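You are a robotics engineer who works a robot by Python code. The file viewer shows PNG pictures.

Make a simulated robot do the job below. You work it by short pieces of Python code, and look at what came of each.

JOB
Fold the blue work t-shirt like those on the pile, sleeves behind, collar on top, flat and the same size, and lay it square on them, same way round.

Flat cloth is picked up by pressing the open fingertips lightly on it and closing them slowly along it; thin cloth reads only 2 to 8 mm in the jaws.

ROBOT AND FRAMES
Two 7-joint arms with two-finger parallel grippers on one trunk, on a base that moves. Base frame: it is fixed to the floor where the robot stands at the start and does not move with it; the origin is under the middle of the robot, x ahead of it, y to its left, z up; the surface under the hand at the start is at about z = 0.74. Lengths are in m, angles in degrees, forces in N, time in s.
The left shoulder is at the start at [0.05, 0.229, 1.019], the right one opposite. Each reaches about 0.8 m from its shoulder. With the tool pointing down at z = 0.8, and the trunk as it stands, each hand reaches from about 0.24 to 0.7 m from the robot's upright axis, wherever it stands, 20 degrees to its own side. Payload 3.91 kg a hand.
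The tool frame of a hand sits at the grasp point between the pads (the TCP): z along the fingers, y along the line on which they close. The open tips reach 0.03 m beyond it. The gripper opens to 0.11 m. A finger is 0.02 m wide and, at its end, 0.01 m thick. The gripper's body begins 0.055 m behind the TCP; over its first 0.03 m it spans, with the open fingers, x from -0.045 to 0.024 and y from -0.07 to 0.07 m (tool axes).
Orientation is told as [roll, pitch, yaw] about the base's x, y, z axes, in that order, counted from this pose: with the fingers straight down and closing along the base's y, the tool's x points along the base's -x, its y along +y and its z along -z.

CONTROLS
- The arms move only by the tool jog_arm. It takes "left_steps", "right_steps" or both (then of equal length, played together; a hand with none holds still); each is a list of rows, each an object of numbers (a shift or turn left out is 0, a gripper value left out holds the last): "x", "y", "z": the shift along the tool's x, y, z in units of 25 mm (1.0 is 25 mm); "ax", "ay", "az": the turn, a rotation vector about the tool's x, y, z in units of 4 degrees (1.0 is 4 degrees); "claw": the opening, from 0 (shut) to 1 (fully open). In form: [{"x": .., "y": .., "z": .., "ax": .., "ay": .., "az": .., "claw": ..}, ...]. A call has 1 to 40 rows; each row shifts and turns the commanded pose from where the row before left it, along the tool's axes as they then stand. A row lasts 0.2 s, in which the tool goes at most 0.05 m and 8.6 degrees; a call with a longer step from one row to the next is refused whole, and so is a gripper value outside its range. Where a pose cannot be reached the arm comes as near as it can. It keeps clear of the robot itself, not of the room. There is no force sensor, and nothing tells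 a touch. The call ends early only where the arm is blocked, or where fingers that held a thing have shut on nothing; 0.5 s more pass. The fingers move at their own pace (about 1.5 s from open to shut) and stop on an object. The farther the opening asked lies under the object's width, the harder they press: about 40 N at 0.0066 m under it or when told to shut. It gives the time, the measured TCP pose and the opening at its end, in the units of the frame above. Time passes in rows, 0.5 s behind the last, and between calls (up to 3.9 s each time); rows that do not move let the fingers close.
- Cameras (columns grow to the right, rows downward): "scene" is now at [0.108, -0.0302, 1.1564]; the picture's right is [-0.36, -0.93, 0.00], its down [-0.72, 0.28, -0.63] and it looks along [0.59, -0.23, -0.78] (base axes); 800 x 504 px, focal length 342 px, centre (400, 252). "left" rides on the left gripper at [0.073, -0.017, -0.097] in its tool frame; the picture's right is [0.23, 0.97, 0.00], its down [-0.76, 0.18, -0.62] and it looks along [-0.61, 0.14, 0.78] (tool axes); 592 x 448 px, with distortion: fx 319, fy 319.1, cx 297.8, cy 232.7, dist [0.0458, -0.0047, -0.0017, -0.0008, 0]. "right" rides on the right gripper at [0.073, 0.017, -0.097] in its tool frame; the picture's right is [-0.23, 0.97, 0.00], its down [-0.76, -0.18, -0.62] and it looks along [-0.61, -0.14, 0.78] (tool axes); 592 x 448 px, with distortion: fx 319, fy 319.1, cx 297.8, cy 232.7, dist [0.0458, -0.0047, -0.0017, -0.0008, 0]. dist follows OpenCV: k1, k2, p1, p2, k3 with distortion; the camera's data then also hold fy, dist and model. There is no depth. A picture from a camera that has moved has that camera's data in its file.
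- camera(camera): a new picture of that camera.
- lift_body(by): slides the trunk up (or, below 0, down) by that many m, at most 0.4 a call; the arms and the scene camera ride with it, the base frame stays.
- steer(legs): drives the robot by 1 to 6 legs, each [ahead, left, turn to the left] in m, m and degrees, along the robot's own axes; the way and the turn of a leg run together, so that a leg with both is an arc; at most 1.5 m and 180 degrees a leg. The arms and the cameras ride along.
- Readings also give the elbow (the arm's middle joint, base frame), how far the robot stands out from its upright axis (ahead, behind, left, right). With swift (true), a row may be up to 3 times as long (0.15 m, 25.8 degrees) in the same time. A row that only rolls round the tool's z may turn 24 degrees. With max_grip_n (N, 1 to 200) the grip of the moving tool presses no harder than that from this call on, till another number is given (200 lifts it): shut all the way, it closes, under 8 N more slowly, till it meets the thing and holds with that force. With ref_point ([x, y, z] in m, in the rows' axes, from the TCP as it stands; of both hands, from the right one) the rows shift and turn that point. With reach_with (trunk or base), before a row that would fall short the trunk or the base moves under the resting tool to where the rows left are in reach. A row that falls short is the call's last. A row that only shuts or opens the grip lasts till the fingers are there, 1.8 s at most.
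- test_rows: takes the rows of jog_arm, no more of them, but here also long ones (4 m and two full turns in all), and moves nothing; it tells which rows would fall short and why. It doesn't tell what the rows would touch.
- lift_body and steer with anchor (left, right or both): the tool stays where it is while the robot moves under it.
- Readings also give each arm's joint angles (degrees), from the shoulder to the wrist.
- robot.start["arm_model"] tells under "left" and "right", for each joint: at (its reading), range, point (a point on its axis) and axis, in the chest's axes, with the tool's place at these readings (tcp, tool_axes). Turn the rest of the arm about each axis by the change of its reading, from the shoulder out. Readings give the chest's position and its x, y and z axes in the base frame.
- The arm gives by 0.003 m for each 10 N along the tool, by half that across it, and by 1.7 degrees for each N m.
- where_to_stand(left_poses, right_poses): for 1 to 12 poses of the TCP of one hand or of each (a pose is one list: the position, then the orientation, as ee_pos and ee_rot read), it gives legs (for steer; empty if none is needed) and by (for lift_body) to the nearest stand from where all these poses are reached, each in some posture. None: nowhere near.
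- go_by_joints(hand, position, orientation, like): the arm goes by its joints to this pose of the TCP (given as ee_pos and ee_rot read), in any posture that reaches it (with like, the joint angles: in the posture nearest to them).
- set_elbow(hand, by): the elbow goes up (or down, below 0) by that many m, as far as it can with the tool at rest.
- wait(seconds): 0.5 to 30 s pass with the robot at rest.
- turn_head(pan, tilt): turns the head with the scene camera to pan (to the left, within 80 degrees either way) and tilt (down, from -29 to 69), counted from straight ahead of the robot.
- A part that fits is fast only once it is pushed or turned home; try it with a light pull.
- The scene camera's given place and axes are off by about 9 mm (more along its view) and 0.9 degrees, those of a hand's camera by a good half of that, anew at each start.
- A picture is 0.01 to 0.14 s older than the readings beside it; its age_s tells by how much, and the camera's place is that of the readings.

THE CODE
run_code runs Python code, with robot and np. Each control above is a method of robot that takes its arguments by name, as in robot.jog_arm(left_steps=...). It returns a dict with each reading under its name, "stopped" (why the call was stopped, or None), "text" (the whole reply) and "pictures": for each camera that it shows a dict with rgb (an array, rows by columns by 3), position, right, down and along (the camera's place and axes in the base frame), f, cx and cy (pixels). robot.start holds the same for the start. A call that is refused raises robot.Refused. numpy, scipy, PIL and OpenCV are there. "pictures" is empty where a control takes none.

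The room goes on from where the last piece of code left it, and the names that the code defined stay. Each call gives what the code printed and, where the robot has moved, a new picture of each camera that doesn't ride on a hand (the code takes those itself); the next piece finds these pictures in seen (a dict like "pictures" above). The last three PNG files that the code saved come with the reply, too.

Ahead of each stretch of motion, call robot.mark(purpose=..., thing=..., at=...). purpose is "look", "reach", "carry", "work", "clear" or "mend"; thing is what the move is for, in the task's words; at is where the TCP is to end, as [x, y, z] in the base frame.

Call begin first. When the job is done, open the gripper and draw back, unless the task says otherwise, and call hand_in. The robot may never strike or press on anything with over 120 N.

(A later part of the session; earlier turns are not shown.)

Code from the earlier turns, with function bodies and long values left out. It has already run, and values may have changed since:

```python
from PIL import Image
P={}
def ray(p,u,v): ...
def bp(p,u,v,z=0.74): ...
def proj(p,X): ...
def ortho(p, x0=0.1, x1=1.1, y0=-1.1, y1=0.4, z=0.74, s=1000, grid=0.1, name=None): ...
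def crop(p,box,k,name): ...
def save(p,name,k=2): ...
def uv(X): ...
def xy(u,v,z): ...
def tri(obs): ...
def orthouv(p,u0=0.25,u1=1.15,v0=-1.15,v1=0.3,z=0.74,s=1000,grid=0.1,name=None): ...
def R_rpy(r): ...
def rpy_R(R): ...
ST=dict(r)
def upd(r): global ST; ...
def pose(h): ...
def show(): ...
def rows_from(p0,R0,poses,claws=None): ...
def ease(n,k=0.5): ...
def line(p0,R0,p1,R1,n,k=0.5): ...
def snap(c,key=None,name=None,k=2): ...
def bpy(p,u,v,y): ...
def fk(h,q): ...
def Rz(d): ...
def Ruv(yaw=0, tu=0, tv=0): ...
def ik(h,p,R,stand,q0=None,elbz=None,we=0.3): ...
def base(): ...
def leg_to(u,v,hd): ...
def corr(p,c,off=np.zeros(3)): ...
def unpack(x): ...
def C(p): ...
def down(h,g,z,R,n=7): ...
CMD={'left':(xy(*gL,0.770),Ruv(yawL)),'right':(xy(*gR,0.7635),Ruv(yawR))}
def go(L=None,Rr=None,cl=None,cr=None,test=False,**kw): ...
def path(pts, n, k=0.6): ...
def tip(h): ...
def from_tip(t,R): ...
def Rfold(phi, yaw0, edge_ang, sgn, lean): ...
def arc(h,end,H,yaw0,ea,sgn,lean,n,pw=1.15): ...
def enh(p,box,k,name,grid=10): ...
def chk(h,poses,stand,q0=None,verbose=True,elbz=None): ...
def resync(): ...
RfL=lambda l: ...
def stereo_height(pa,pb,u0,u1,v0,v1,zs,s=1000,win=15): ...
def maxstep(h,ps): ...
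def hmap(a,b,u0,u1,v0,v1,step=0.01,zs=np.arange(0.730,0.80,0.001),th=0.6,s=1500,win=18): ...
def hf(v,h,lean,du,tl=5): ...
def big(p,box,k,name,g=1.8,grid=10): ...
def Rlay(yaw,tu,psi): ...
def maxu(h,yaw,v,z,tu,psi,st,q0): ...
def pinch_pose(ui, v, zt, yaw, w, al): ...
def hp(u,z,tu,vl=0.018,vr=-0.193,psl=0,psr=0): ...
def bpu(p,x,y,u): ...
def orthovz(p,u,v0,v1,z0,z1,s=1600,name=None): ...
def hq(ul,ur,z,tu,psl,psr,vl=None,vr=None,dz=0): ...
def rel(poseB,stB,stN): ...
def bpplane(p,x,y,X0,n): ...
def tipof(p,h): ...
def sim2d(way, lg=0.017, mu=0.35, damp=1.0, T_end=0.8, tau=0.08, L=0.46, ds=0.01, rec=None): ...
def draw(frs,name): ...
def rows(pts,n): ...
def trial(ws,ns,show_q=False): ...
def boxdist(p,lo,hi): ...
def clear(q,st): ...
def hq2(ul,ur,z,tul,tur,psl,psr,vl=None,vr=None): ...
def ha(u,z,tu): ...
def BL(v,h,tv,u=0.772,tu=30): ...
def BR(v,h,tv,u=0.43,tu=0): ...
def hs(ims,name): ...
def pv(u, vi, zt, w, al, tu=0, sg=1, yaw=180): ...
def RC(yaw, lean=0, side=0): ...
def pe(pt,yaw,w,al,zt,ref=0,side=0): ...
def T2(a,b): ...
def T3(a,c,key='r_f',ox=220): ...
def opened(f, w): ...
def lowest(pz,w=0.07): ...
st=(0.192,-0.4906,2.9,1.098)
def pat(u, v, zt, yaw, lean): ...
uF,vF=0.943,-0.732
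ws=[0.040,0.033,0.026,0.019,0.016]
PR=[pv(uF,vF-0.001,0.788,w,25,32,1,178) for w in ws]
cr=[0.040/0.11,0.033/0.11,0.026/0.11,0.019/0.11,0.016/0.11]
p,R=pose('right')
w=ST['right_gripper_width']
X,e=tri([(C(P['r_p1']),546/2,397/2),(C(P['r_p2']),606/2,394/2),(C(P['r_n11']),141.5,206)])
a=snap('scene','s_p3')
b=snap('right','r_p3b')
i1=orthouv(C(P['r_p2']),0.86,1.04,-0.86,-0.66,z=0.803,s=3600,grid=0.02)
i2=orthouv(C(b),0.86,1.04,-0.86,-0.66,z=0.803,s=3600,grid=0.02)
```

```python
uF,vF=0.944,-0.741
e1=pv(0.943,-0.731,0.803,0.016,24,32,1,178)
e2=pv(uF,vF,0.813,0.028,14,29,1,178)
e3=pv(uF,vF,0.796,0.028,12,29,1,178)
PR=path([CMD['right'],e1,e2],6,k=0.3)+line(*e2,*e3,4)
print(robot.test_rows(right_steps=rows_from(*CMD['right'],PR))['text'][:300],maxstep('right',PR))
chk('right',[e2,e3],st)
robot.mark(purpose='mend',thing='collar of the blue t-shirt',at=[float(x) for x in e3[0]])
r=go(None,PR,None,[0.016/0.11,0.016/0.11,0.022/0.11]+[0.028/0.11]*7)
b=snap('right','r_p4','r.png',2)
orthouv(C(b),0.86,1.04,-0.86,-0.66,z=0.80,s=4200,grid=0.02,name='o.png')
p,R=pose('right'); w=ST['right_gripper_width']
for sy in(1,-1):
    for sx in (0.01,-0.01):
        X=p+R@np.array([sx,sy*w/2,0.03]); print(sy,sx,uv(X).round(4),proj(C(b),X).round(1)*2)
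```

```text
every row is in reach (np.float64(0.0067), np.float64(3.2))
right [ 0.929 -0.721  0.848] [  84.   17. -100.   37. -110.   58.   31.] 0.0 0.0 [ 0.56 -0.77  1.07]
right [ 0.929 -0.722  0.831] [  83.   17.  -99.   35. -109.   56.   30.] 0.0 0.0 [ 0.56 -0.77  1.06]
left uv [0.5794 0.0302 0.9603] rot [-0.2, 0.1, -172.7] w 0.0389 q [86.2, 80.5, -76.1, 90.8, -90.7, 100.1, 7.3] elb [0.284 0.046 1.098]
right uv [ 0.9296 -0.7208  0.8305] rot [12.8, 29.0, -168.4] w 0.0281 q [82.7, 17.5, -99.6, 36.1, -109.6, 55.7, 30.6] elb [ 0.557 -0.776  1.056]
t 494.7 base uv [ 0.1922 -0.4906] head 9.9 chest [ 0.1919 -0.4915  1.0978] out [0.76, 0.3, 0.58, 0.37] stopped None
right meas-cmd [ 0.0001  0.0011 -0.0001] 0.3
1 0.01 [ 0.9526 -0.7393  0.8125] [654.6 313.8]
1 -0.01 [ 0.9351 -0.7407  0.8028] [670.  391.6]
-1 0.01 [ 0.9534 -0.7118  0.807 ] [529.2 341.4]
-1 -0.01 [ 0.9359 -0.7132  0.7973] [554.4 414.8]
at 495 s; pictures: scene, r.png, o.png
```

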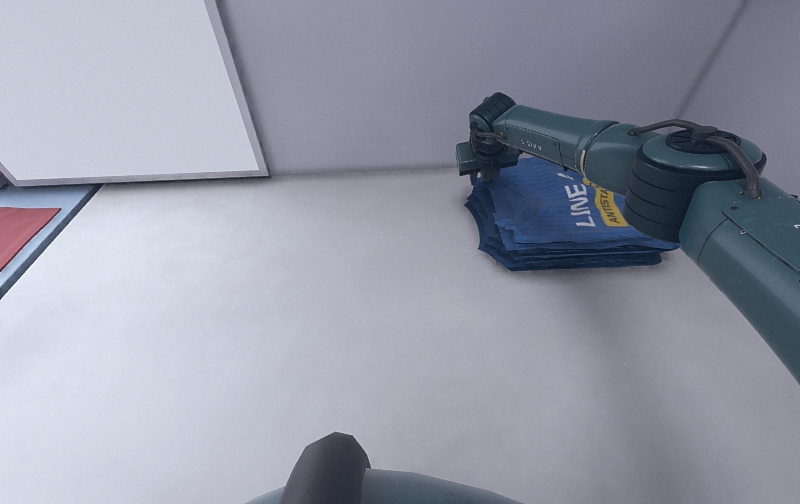

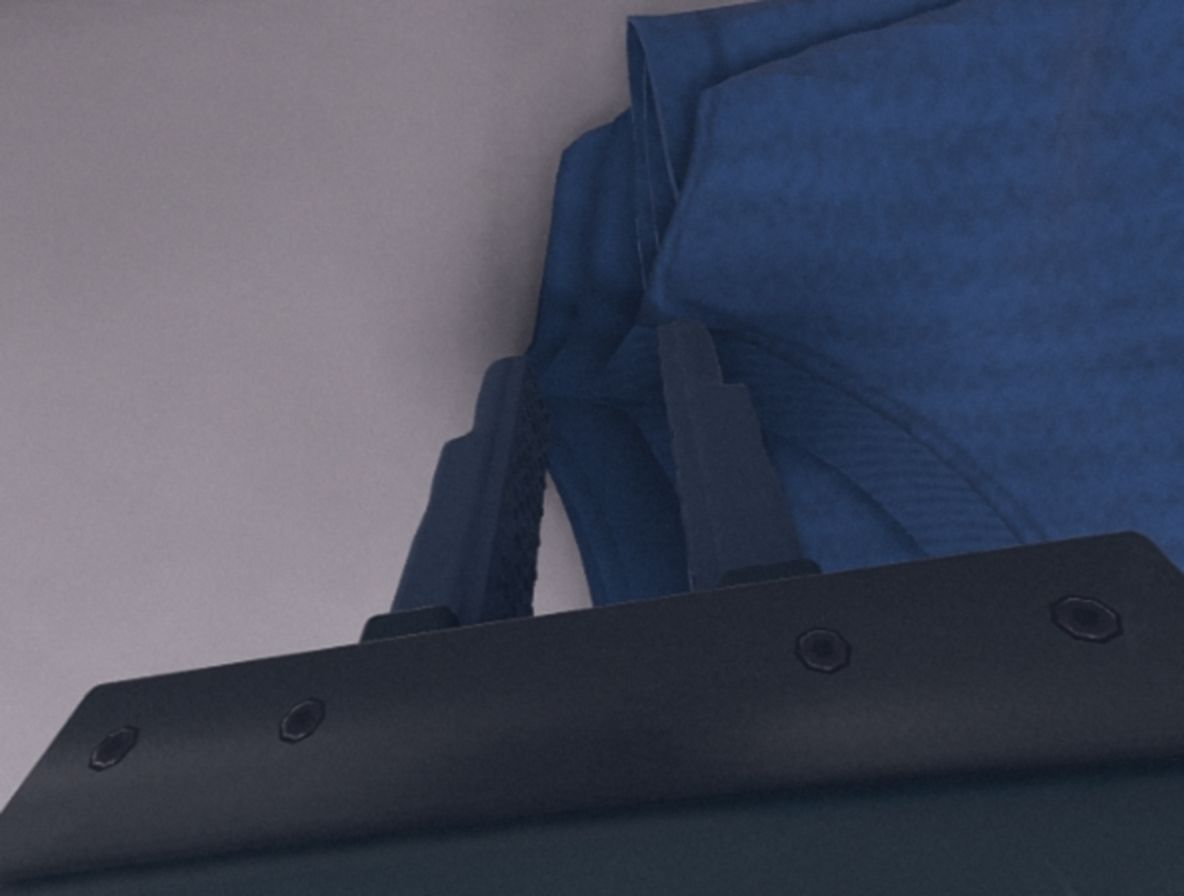

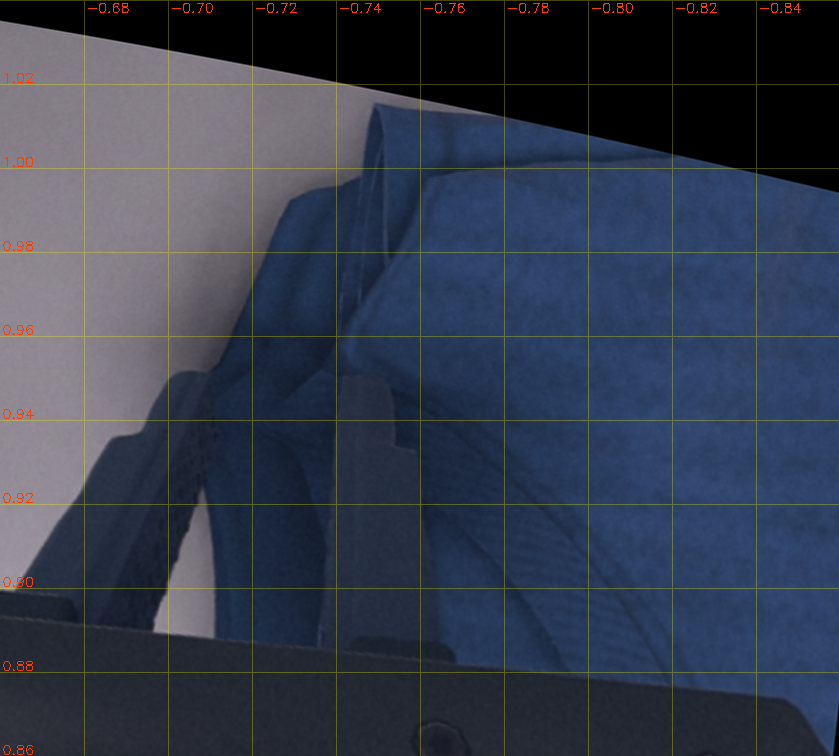

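```python
ws=[0.028,0.022,0.016,0.010,0.005,0.002,0.002]
PR=[pv(uF,vF-0.001,z,w,12,29,1,178) for w,z in zip(ws,[0.795,0.794,0.7935,0.7935,0.7935,0.7935,0.7935])]
cr=[0.022/0.11,0.016/0.11,0.012/0.11,0,0,0,0]
robot.mark(purpose='reach',thing='collar of the blue t-shirt',at=[float(x) for x in PR[-1][0]])
r=go(None,PR,None,cr)
b=snap('right','r_p5','r.png',2)
orthouv(C(b),0.86,1.04,-0.86,-0.66,z=0.80,s=4200,grid=0.02,name='o.png')
big(b,(240,130,380,260),8,'a.png',g=2.4)
```

```text
left uv [0.579  0.0305 0.9603] rot [-0.2, 0.1, -172.7] w 0.0389 q [86.2, 80.5, -76.1, 90.8, -90.7, 100.1, 7.3] elb [0.284 0.046 1.098]
right uv [ 0.9294 -0.7327  0.8262] rot [12.6, 28.9, -168.3] w 0.0 q [82.1, 18.6, -99.3, 35.7, -109.1, 54.7, 29.1] elb [ 0.555 -0.781  1.054]
t 496.2 base uv [ 0.1922 -0.4906] head 9.9 chest [ 0.1916 -0.4912  1.0979] out [0.76, 0.3, 0.58, 0.37] stopped None
right meas-cmd [-0.      0.0028  0.0008] 0.4
at 496 s; pictures: scene, r.png, o.png, a.png
```

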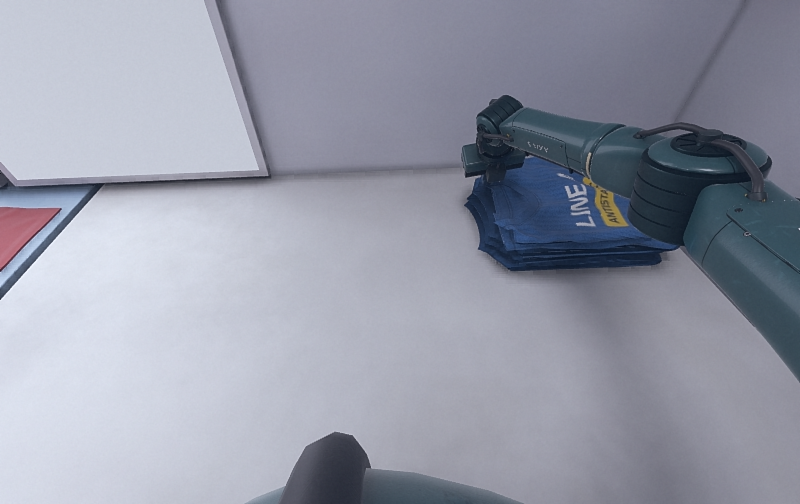

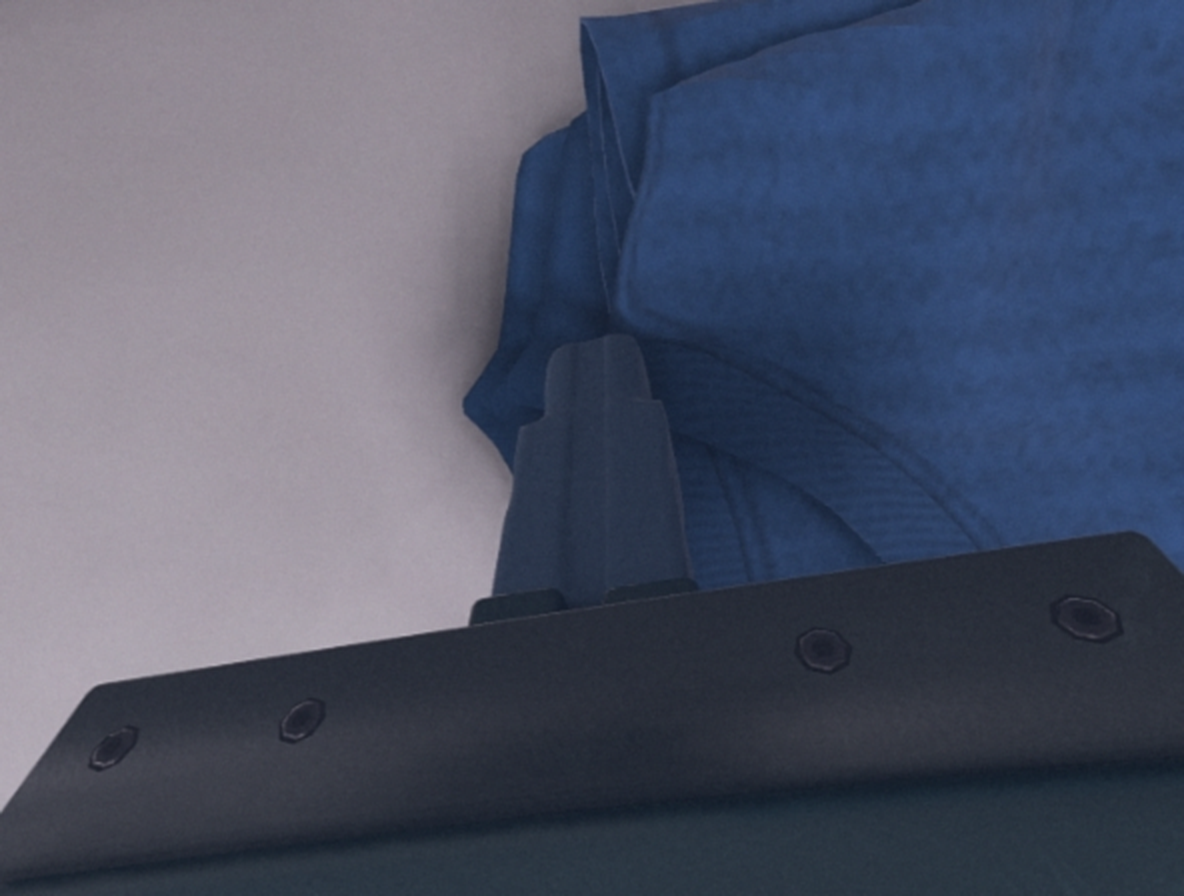

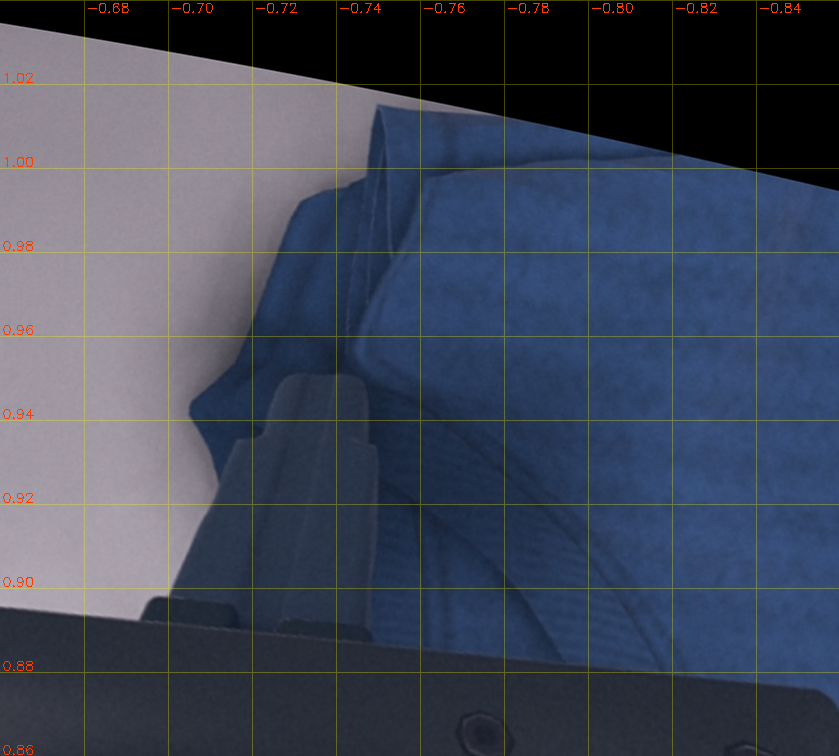

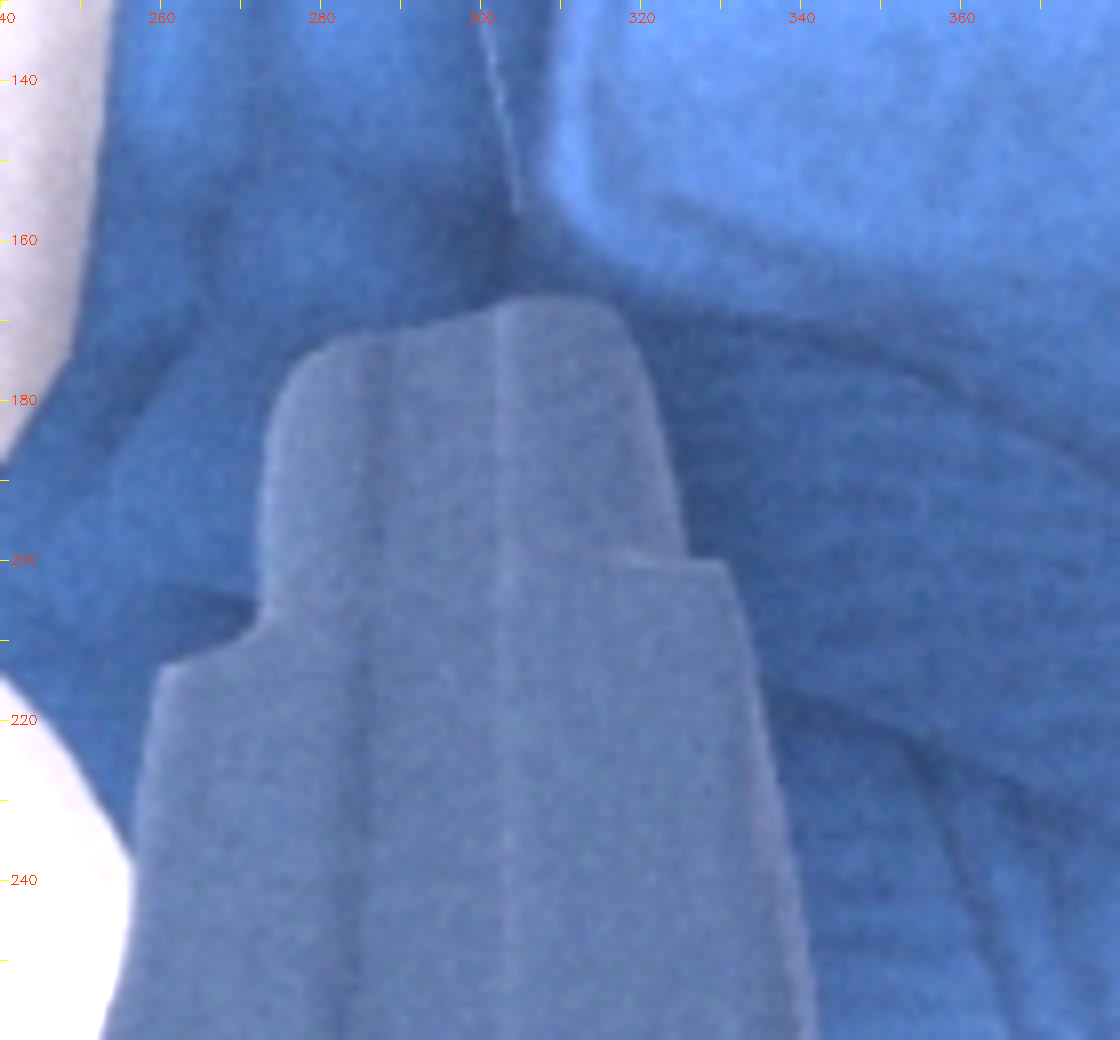

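```python
uF,vF,tuF=0.960,-0.766,31
e1=pv(0.945,-0.743,0.812,0.004,12,29,1,178)
e2=pv(uF-0.002,vF,0.826,0.036,15,tuF,1,178)
e3=pv(uF,vF,0.7995,0.036,15,tuF,1,178)
PR=path([CMD['right'],e1,e2],7,k=0.3)+line(*e2,*e3,5)
t=robot.test_rows(right_steps=rows_from(*CMD['right'],PR))['text']; print(t[:300],maxstep('right',PR))
chk('right',[e2,e3],st)
if 'every row is in reach' in t:
    robot.mark(purpose='mend',thing='shoulder of the blue t-shirt',at=[float(x) for x in e3[0]])
    r=go(None,PR,None,[0,0.014/0.11,0.028/0.11]+[0.036/0.11]*9)
    b=snap('right','r_p6','r.png',2)
    orthouv(C(b),0.86,1.04,-0.86,-0.66,z=0.805,s=4200,grid=0.02,name='o.png')
    p,R=pose('right'); w=ST['right_gripper_width']
    for sy in(1,-1):
        for sx in (0.01,-0.01):
            X=p+R@np.array([sx,sy*w/2,0.03]); print(sy,sx,uv(X).round(4),proj(C(b),X).round(1)*2)
    big(b,(230,110,380,260),7,'a.png',g=2.2)
```

```text
every row is in reach (np.float64(0.0068), np.float64(1.0))
right [ 0.943 -0.742  0.862] [  85.   17. -100.   33. -110.   56.   26.] 0.0 0.0 [ 0.56 -0.77  1.07]
right [ 0.945 -0.742  0.836] [  82.   14.  -99.   27. -109.   53.   24.] 0.0 0.0 [ 0.56 -0.76  1.05]
left uv [0.5794 0.0301 0.9604] rot [-0.2, 0.1, -172.7] w 0.0389 q [86.2, 80.5, -76.1, 90.8, -90.7, 100.1, 7.3] elb [0.284 0.046 1.098]
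right uv [ 0.9448 -0.7412  0.8352] rot [16.1, 30.2, -166.6] w 0.0354 q [82.1, 14.3, -99.1, 26.7, -109.3, 53.5, 24.3] elb [ 0.558 -0.759  1.052]
t 499.1 base uv [ 0.1922 -0.4906] head 9.9 chest [ 0.1919 -0.4916  1.0978] out [0.77, 0.3, 0.58, 0.35] stopped None
right meas-cmd [ 0.0003  0.0008 -0.0005] 0.3
1 0.01 [ 0.9682 -0.764   0.8196] [671.6 309.8]
1 -0.01 [ 0.951  -0.766   0.8095] [685.6 388. ]
-1 0.01 [ 0.9693 -0.7297  0.8111] [514.  344.6]
-1 -0.01 [ 0.9521 -0.7316  0.801 ] [540.2 417.2]
at 499 s; pictures: scene, r.png, o.png, a.png
```

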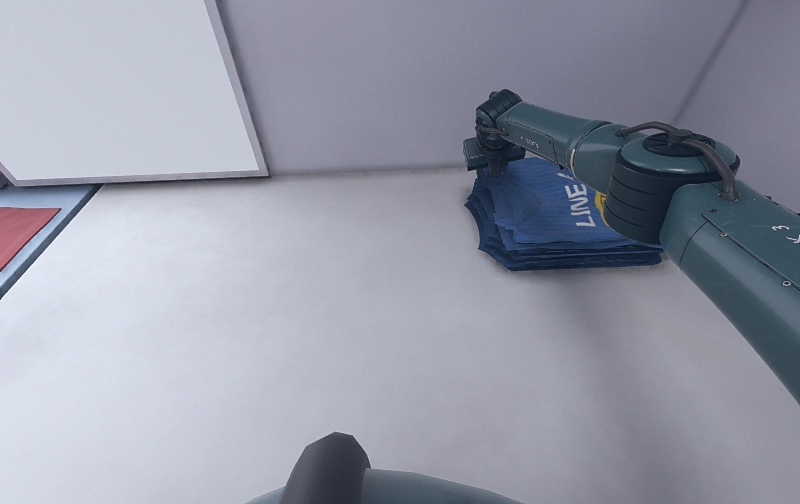

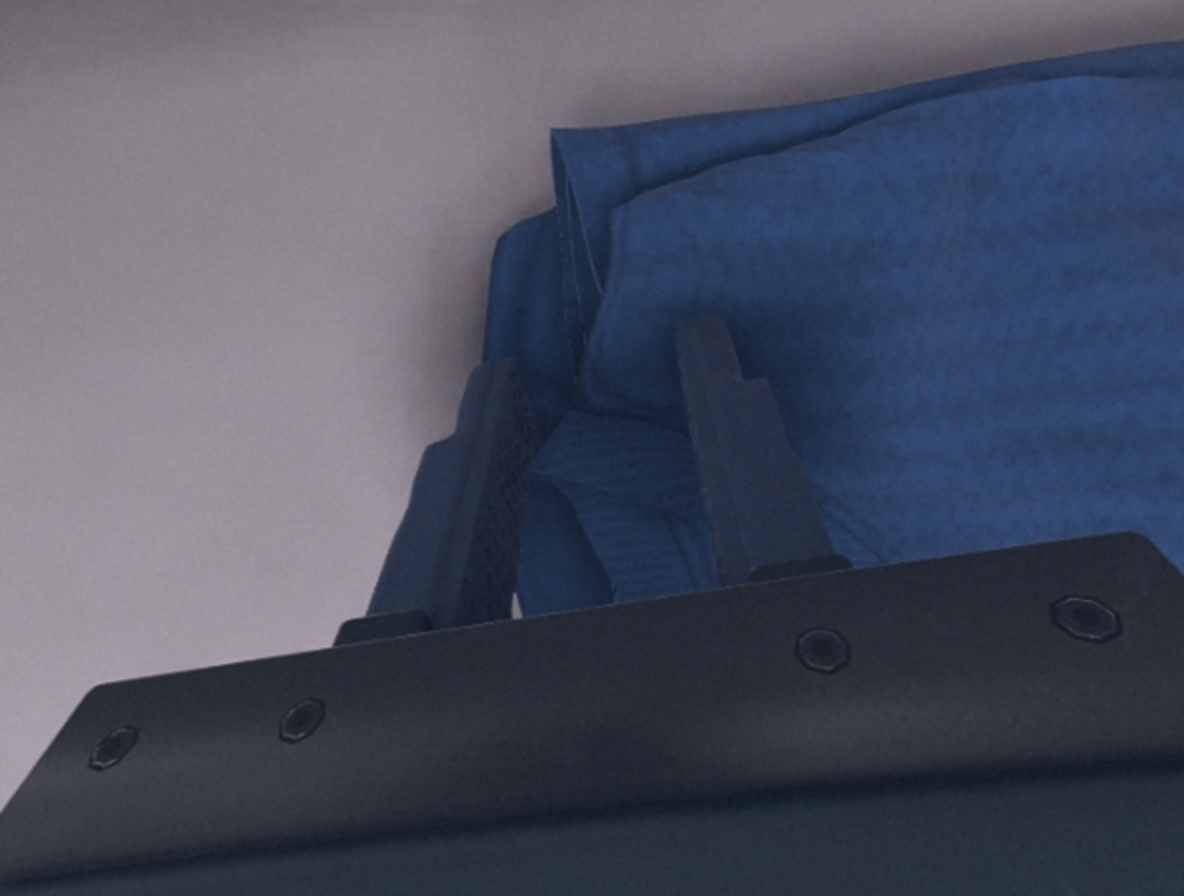

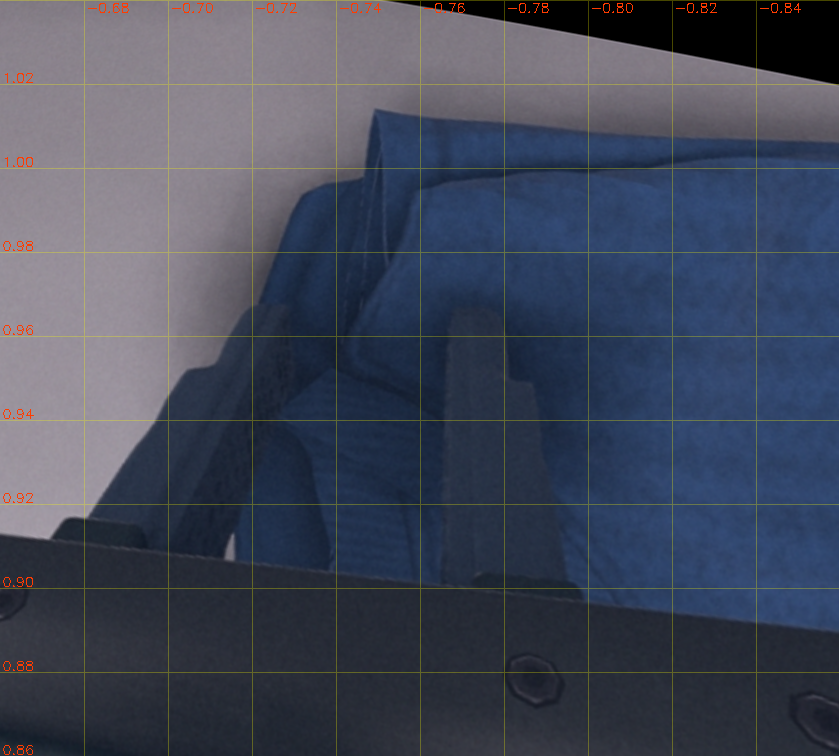

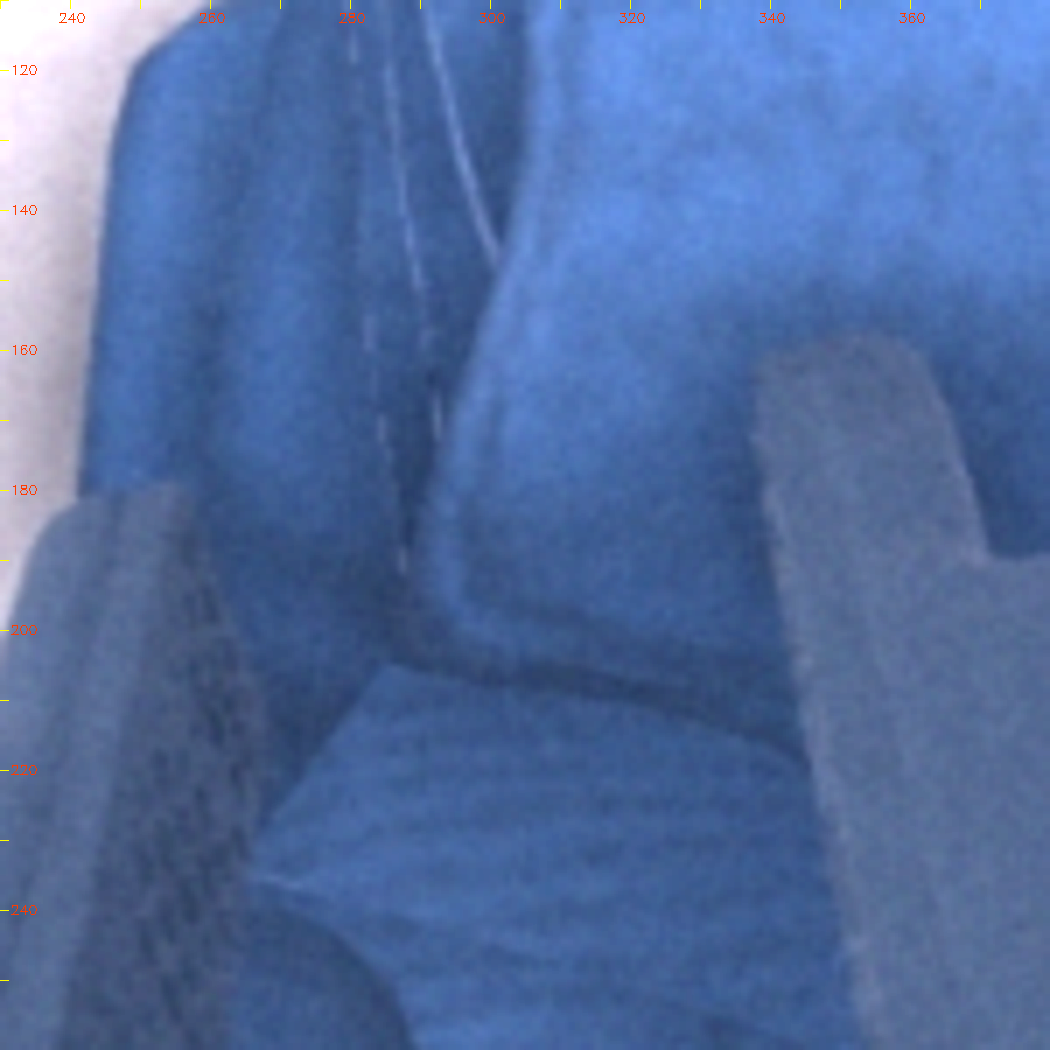

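```python
ws=[0.036,0.030,0.024,0.018,0.012,0.006,0.002,0.002]
PR=[pv(uF,vF,0.7985,w,15,tuF,1,178) for w in ws]
cr=[0.033/0.11,0.027/0.11,0.021/0.11,0.015/0.11,0.012/0.11,0,0,0]
robot.mark(purpose='reach',thing='shoulder of the blue t-shirt',at=[float(x) for x in PR[-1][0]])
r=go(None,PR,None,cr)
b=snap('right','r_p7','r.png',2)
big(b,(230,110,380,260),7,'a.png',g=2.2)
```

```text
left uv [0.5793 0.0302 0.9604] rot [-0.2, 0.1, -172.7] w 0.0389 q [86.2, 80.5, -76.1, 90.8, -90.7, 100.1, 7.3] elb [0.284 0.046 1.098]
right uv [ 0.9447 -0.7577  0.8301] rot [16.2, 30.7, -166.5] w 0.0016 q [81.5, 16.2, -99.1, 27.4, -109.4, 51.9, 23.7] elb [ 0.556 -0.769  1.05 ]
t 500.8 base uv [ 0.1922 -0.4906] head 9.9 chest [ 0.1918 -0.4914  1.0978] out [0.76, 0.3, 0.58, 0.36] stopped None
right meas-cmd [ 0.0002  0.0007 -0.0002] 0.3
at 501 s; pictures: scene, r.png, a.png
```

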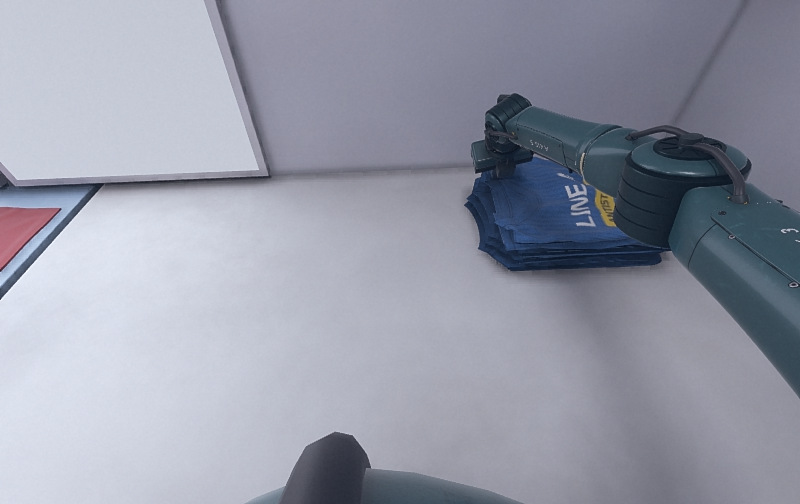

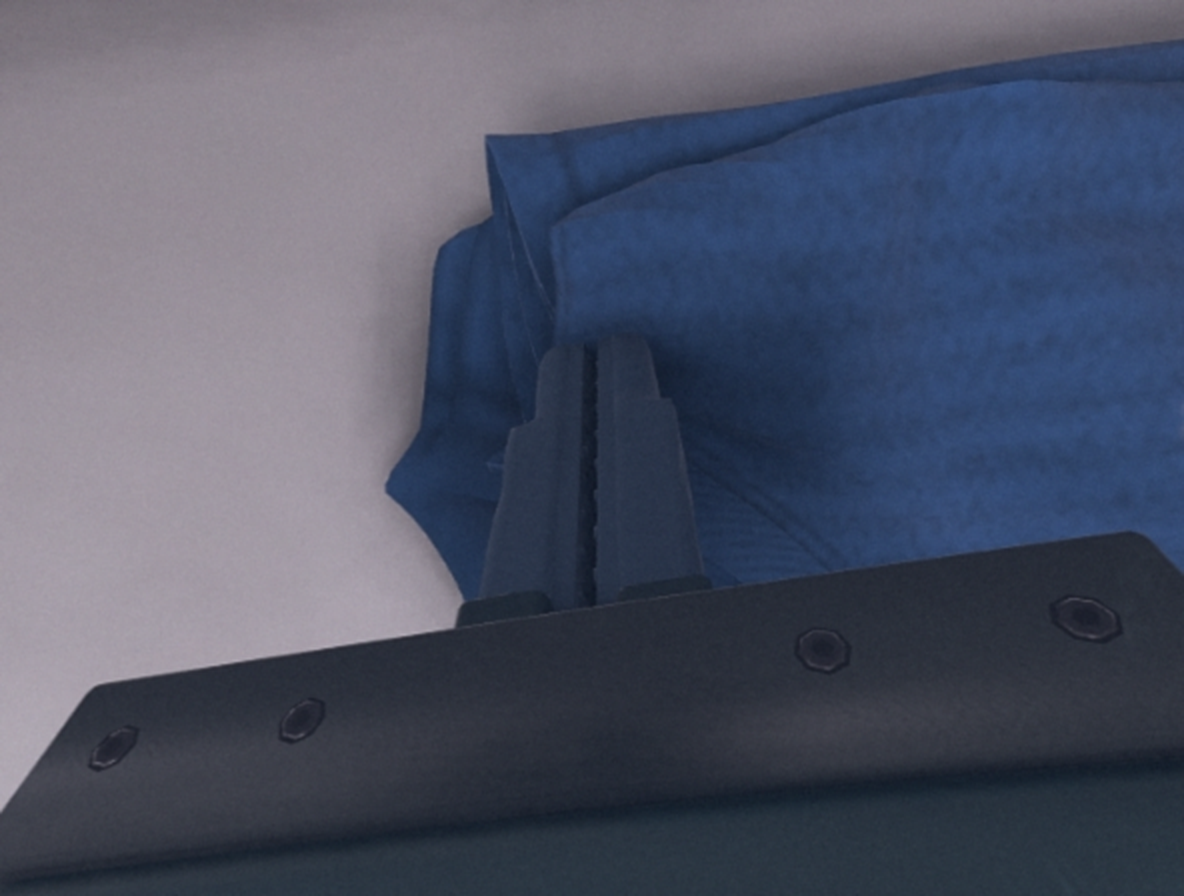

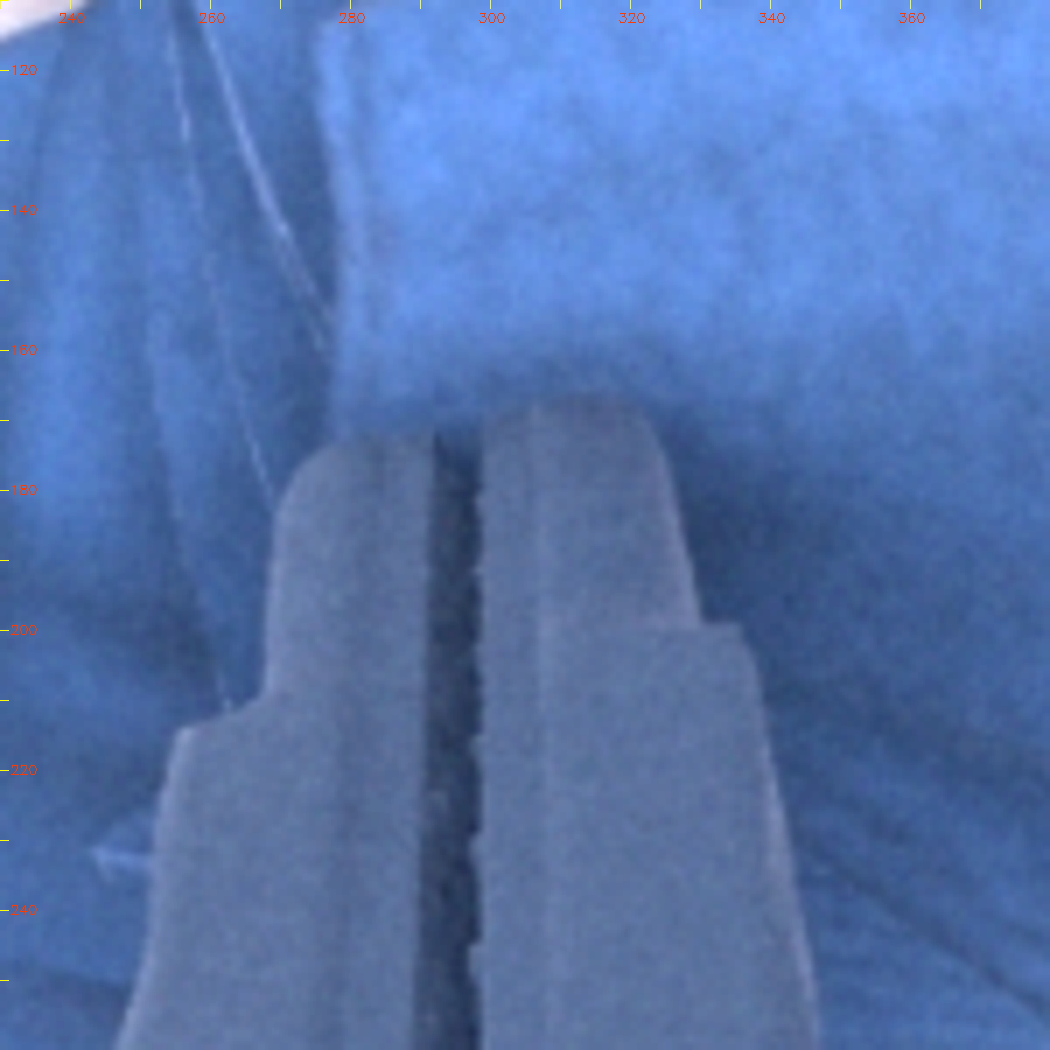

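```python
h1=pv(uF,vF+0.003,0.810,0.002,16,tuF,1,178); h2=pv(uF,vF+0.024,0.818,0.002,20,tuF,1,178)
PR=path([CMD['right'],h1,h2],7)
t=robot.test_rows(right_steps=rows_from(*CMD['right'],PR))['text']; print(t[:300],maxstep('right',PR))
robot.mark(purpose='work',thing='top half of the blue t-shirt',at=[float(x) for x in h2[0]])
r=go(None,PR,None,None)
b=snap('right','r_p8','r.png',2); a=snap('scene','s_p8')
orthouv(C(b),0.86,1.04,-0.88,-0.66,z=0.805,s=4000,grid=0.02,name='o.png')
big(a,(450,140,700,290),5,'s.png',g=1.6)
```

```text
every row is in reach (np.float64(0.0065), np.float64(1.1))
left uv [0.5794 0.0301 0.9603] rot [-0.2, 0.1, -172.8] w 0.0389 q [86.2, 80.5, -76.1, 90.8, -90.7, 100.1, 7.3] elb [0.284 0.046 1.098]
right uv [ 0.9449 -0.7317  0.8496] rot [21.9, 29.5, -163.5] w 0.0 q [83.7, 12.3, -101.8, 27.5, -112.6, 56.6, 26.8] elb [ 0.561 -0.748  1.06 ]
t 502.9 base uv [ 0.1922 -0.4906] head 9.9 chest [ 0.1919 -0.4915  1.0978] out [0.77, 0.3, 0.58, 0.34] stopped None
right meas-cmd [ 0.0003  0.0006 -0.0003] 0.2
at 503 s; pictures: scene, r.png, o.png, s.png
```

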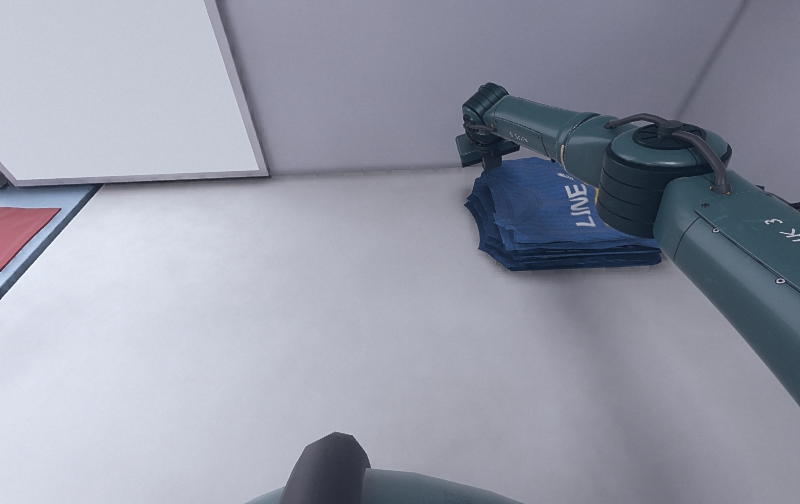

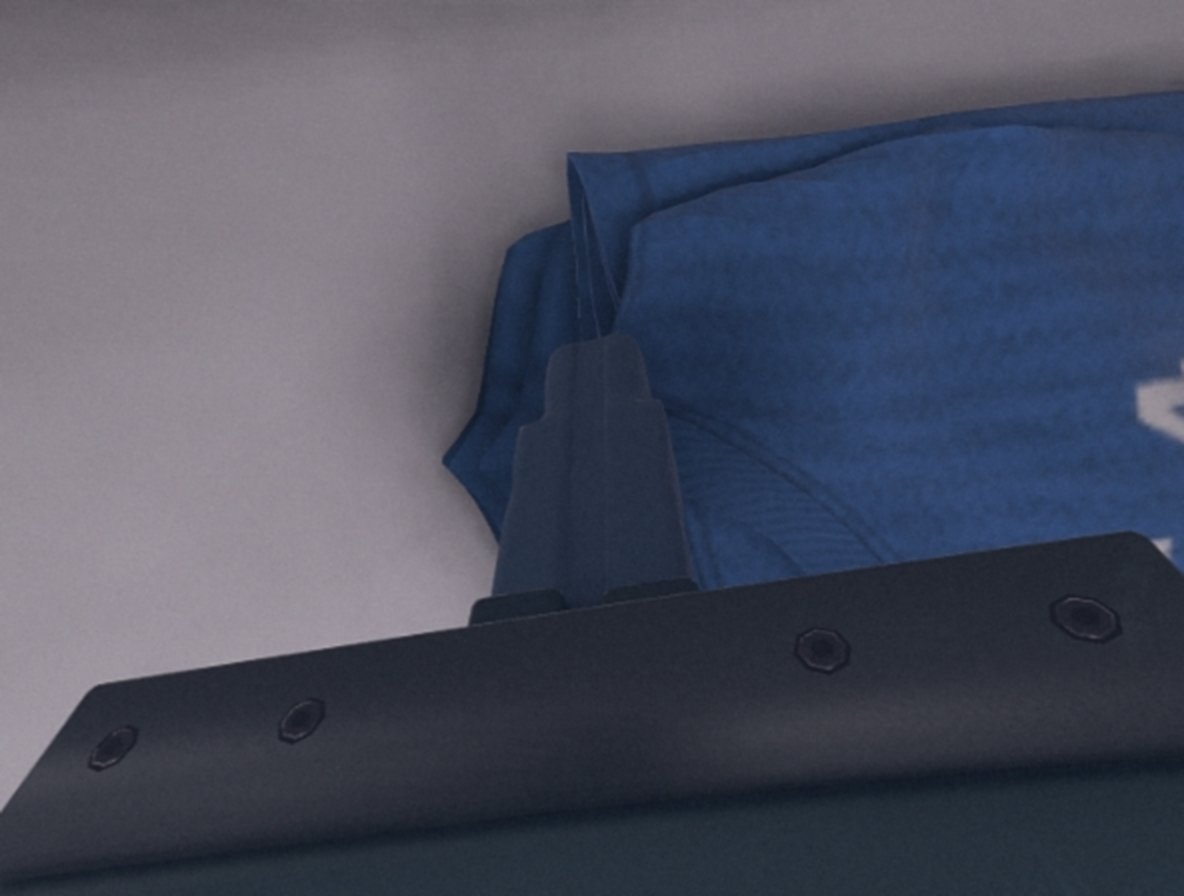

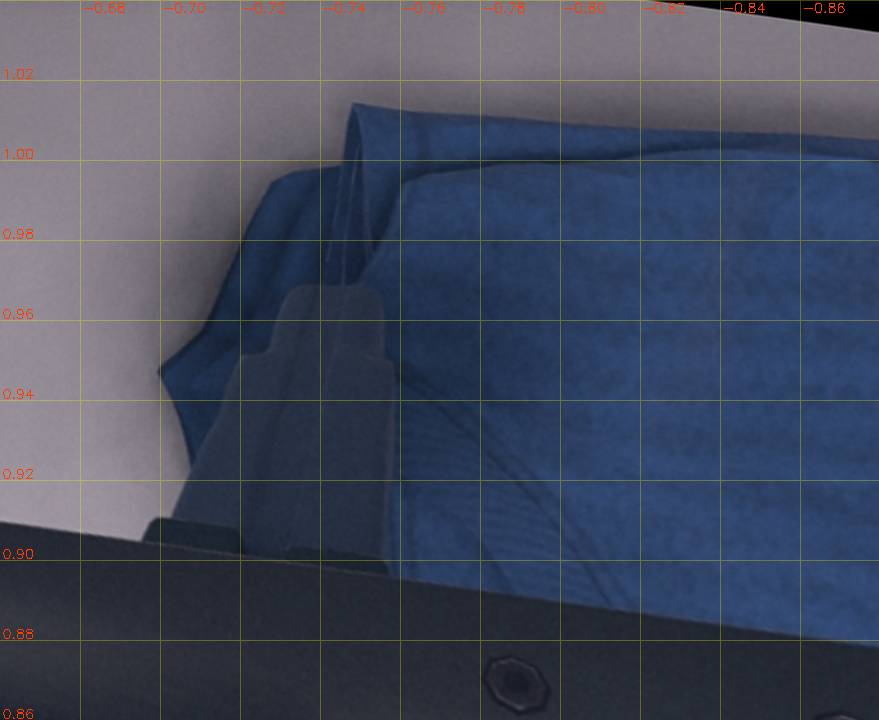

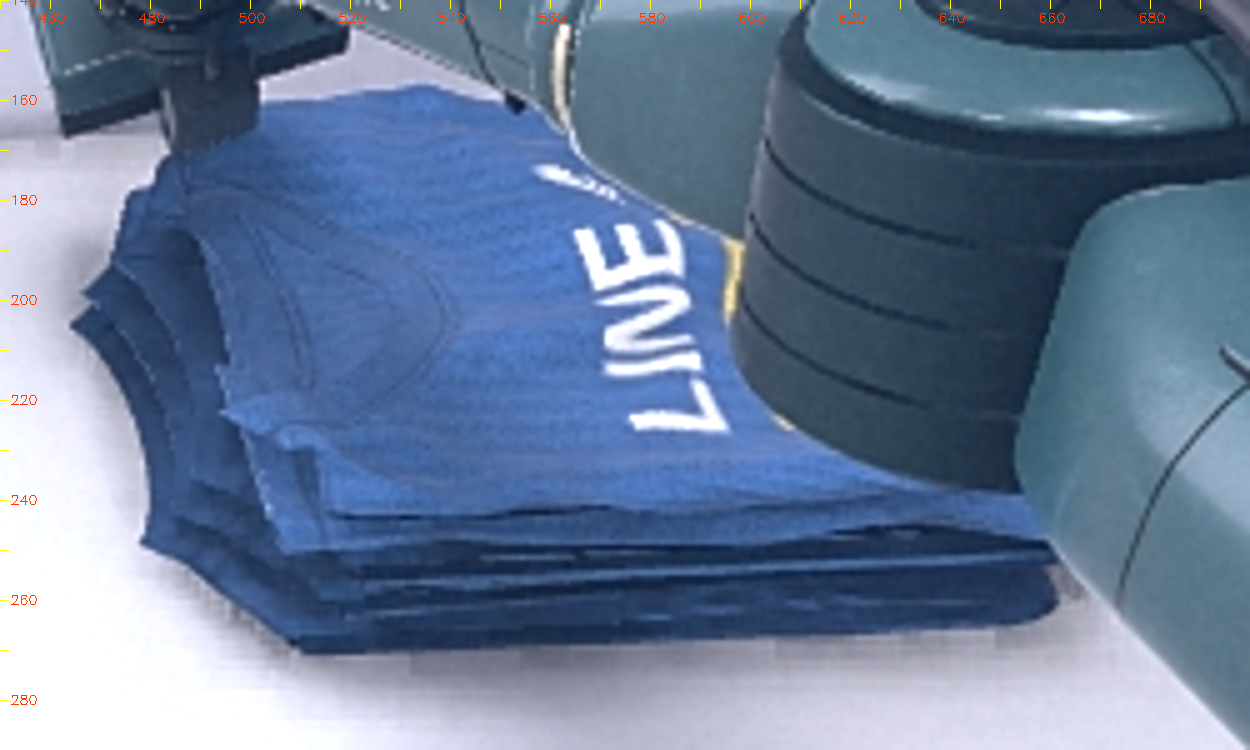

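```python
k1=pv(0.945,-0.745,0.86,0.03,17,31,1,178); k2=pat(0.79,-0.86,0.985,182,36)
PR=path([CMD['right'],k1,k2],13)
t=robot.test_rows(right_steps=rows_from(*CMD['right'],PR))['text']; print(t[:300],maxstep('right',PR))
w,q=chk('right',[k2],st); print(clear(q,st))
robot.mark(purpose='clear',thing='blue t-shirt',at=[float(x) for x in k2[0]])
r=go(None,PR,None,[0,0.1,0.3,0.5,0.7]+[0.9]*8)
b=snap('right','r_p9','r.png',2); a=snap('scene','s_p9')
orthouv(C(b),0.66,1.08,-1.13,-0.64,z=0.81,s=2200,grid=0.05,name='o.png')
big(a,(450,140,700,290),5,'s.png',g=1.6)
```

```text
every row is in reach (np.float64(0.031), np.float64(2.1))
right [ 0.772 -0.861  1.015] [  96.   69.  -85.   96. -104.   69.   29.] 0.0 0.0 [ 0.39 -0.99  1.11]
(np.float64(0.154), np.float64(0.182))
left uv [0.5793 0.0302 0.9603] rot [-0.2, 0.1, -172.7] w 0.0389 q [86.2, 80.5, -76.1, 90.8, -90.7, 100.1, 7.3] elb [0.284 0.046 1.098]
right uv [ 0.7723 -0.8599  1.0142] rot [0.0, 36.1, -171.0] w 0.0988 q [103.7, 69.6, -94.6, 96.1, -101.8, 65.8, 30.3] elb [ 0.393 -0.994  1.126]
t 505.9 base uv [ 0.1922 -0.4906] head 9.9 chest [ 0.1919 -0.4914  1.0979] out [0.59, 0.3, 0.58, 0.57] stopped None
right meas-cmd [-0.0001  0.0007 -0.0004] 0.1
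at 506 s; pictures: scene, r.png, o.png, s.png
```

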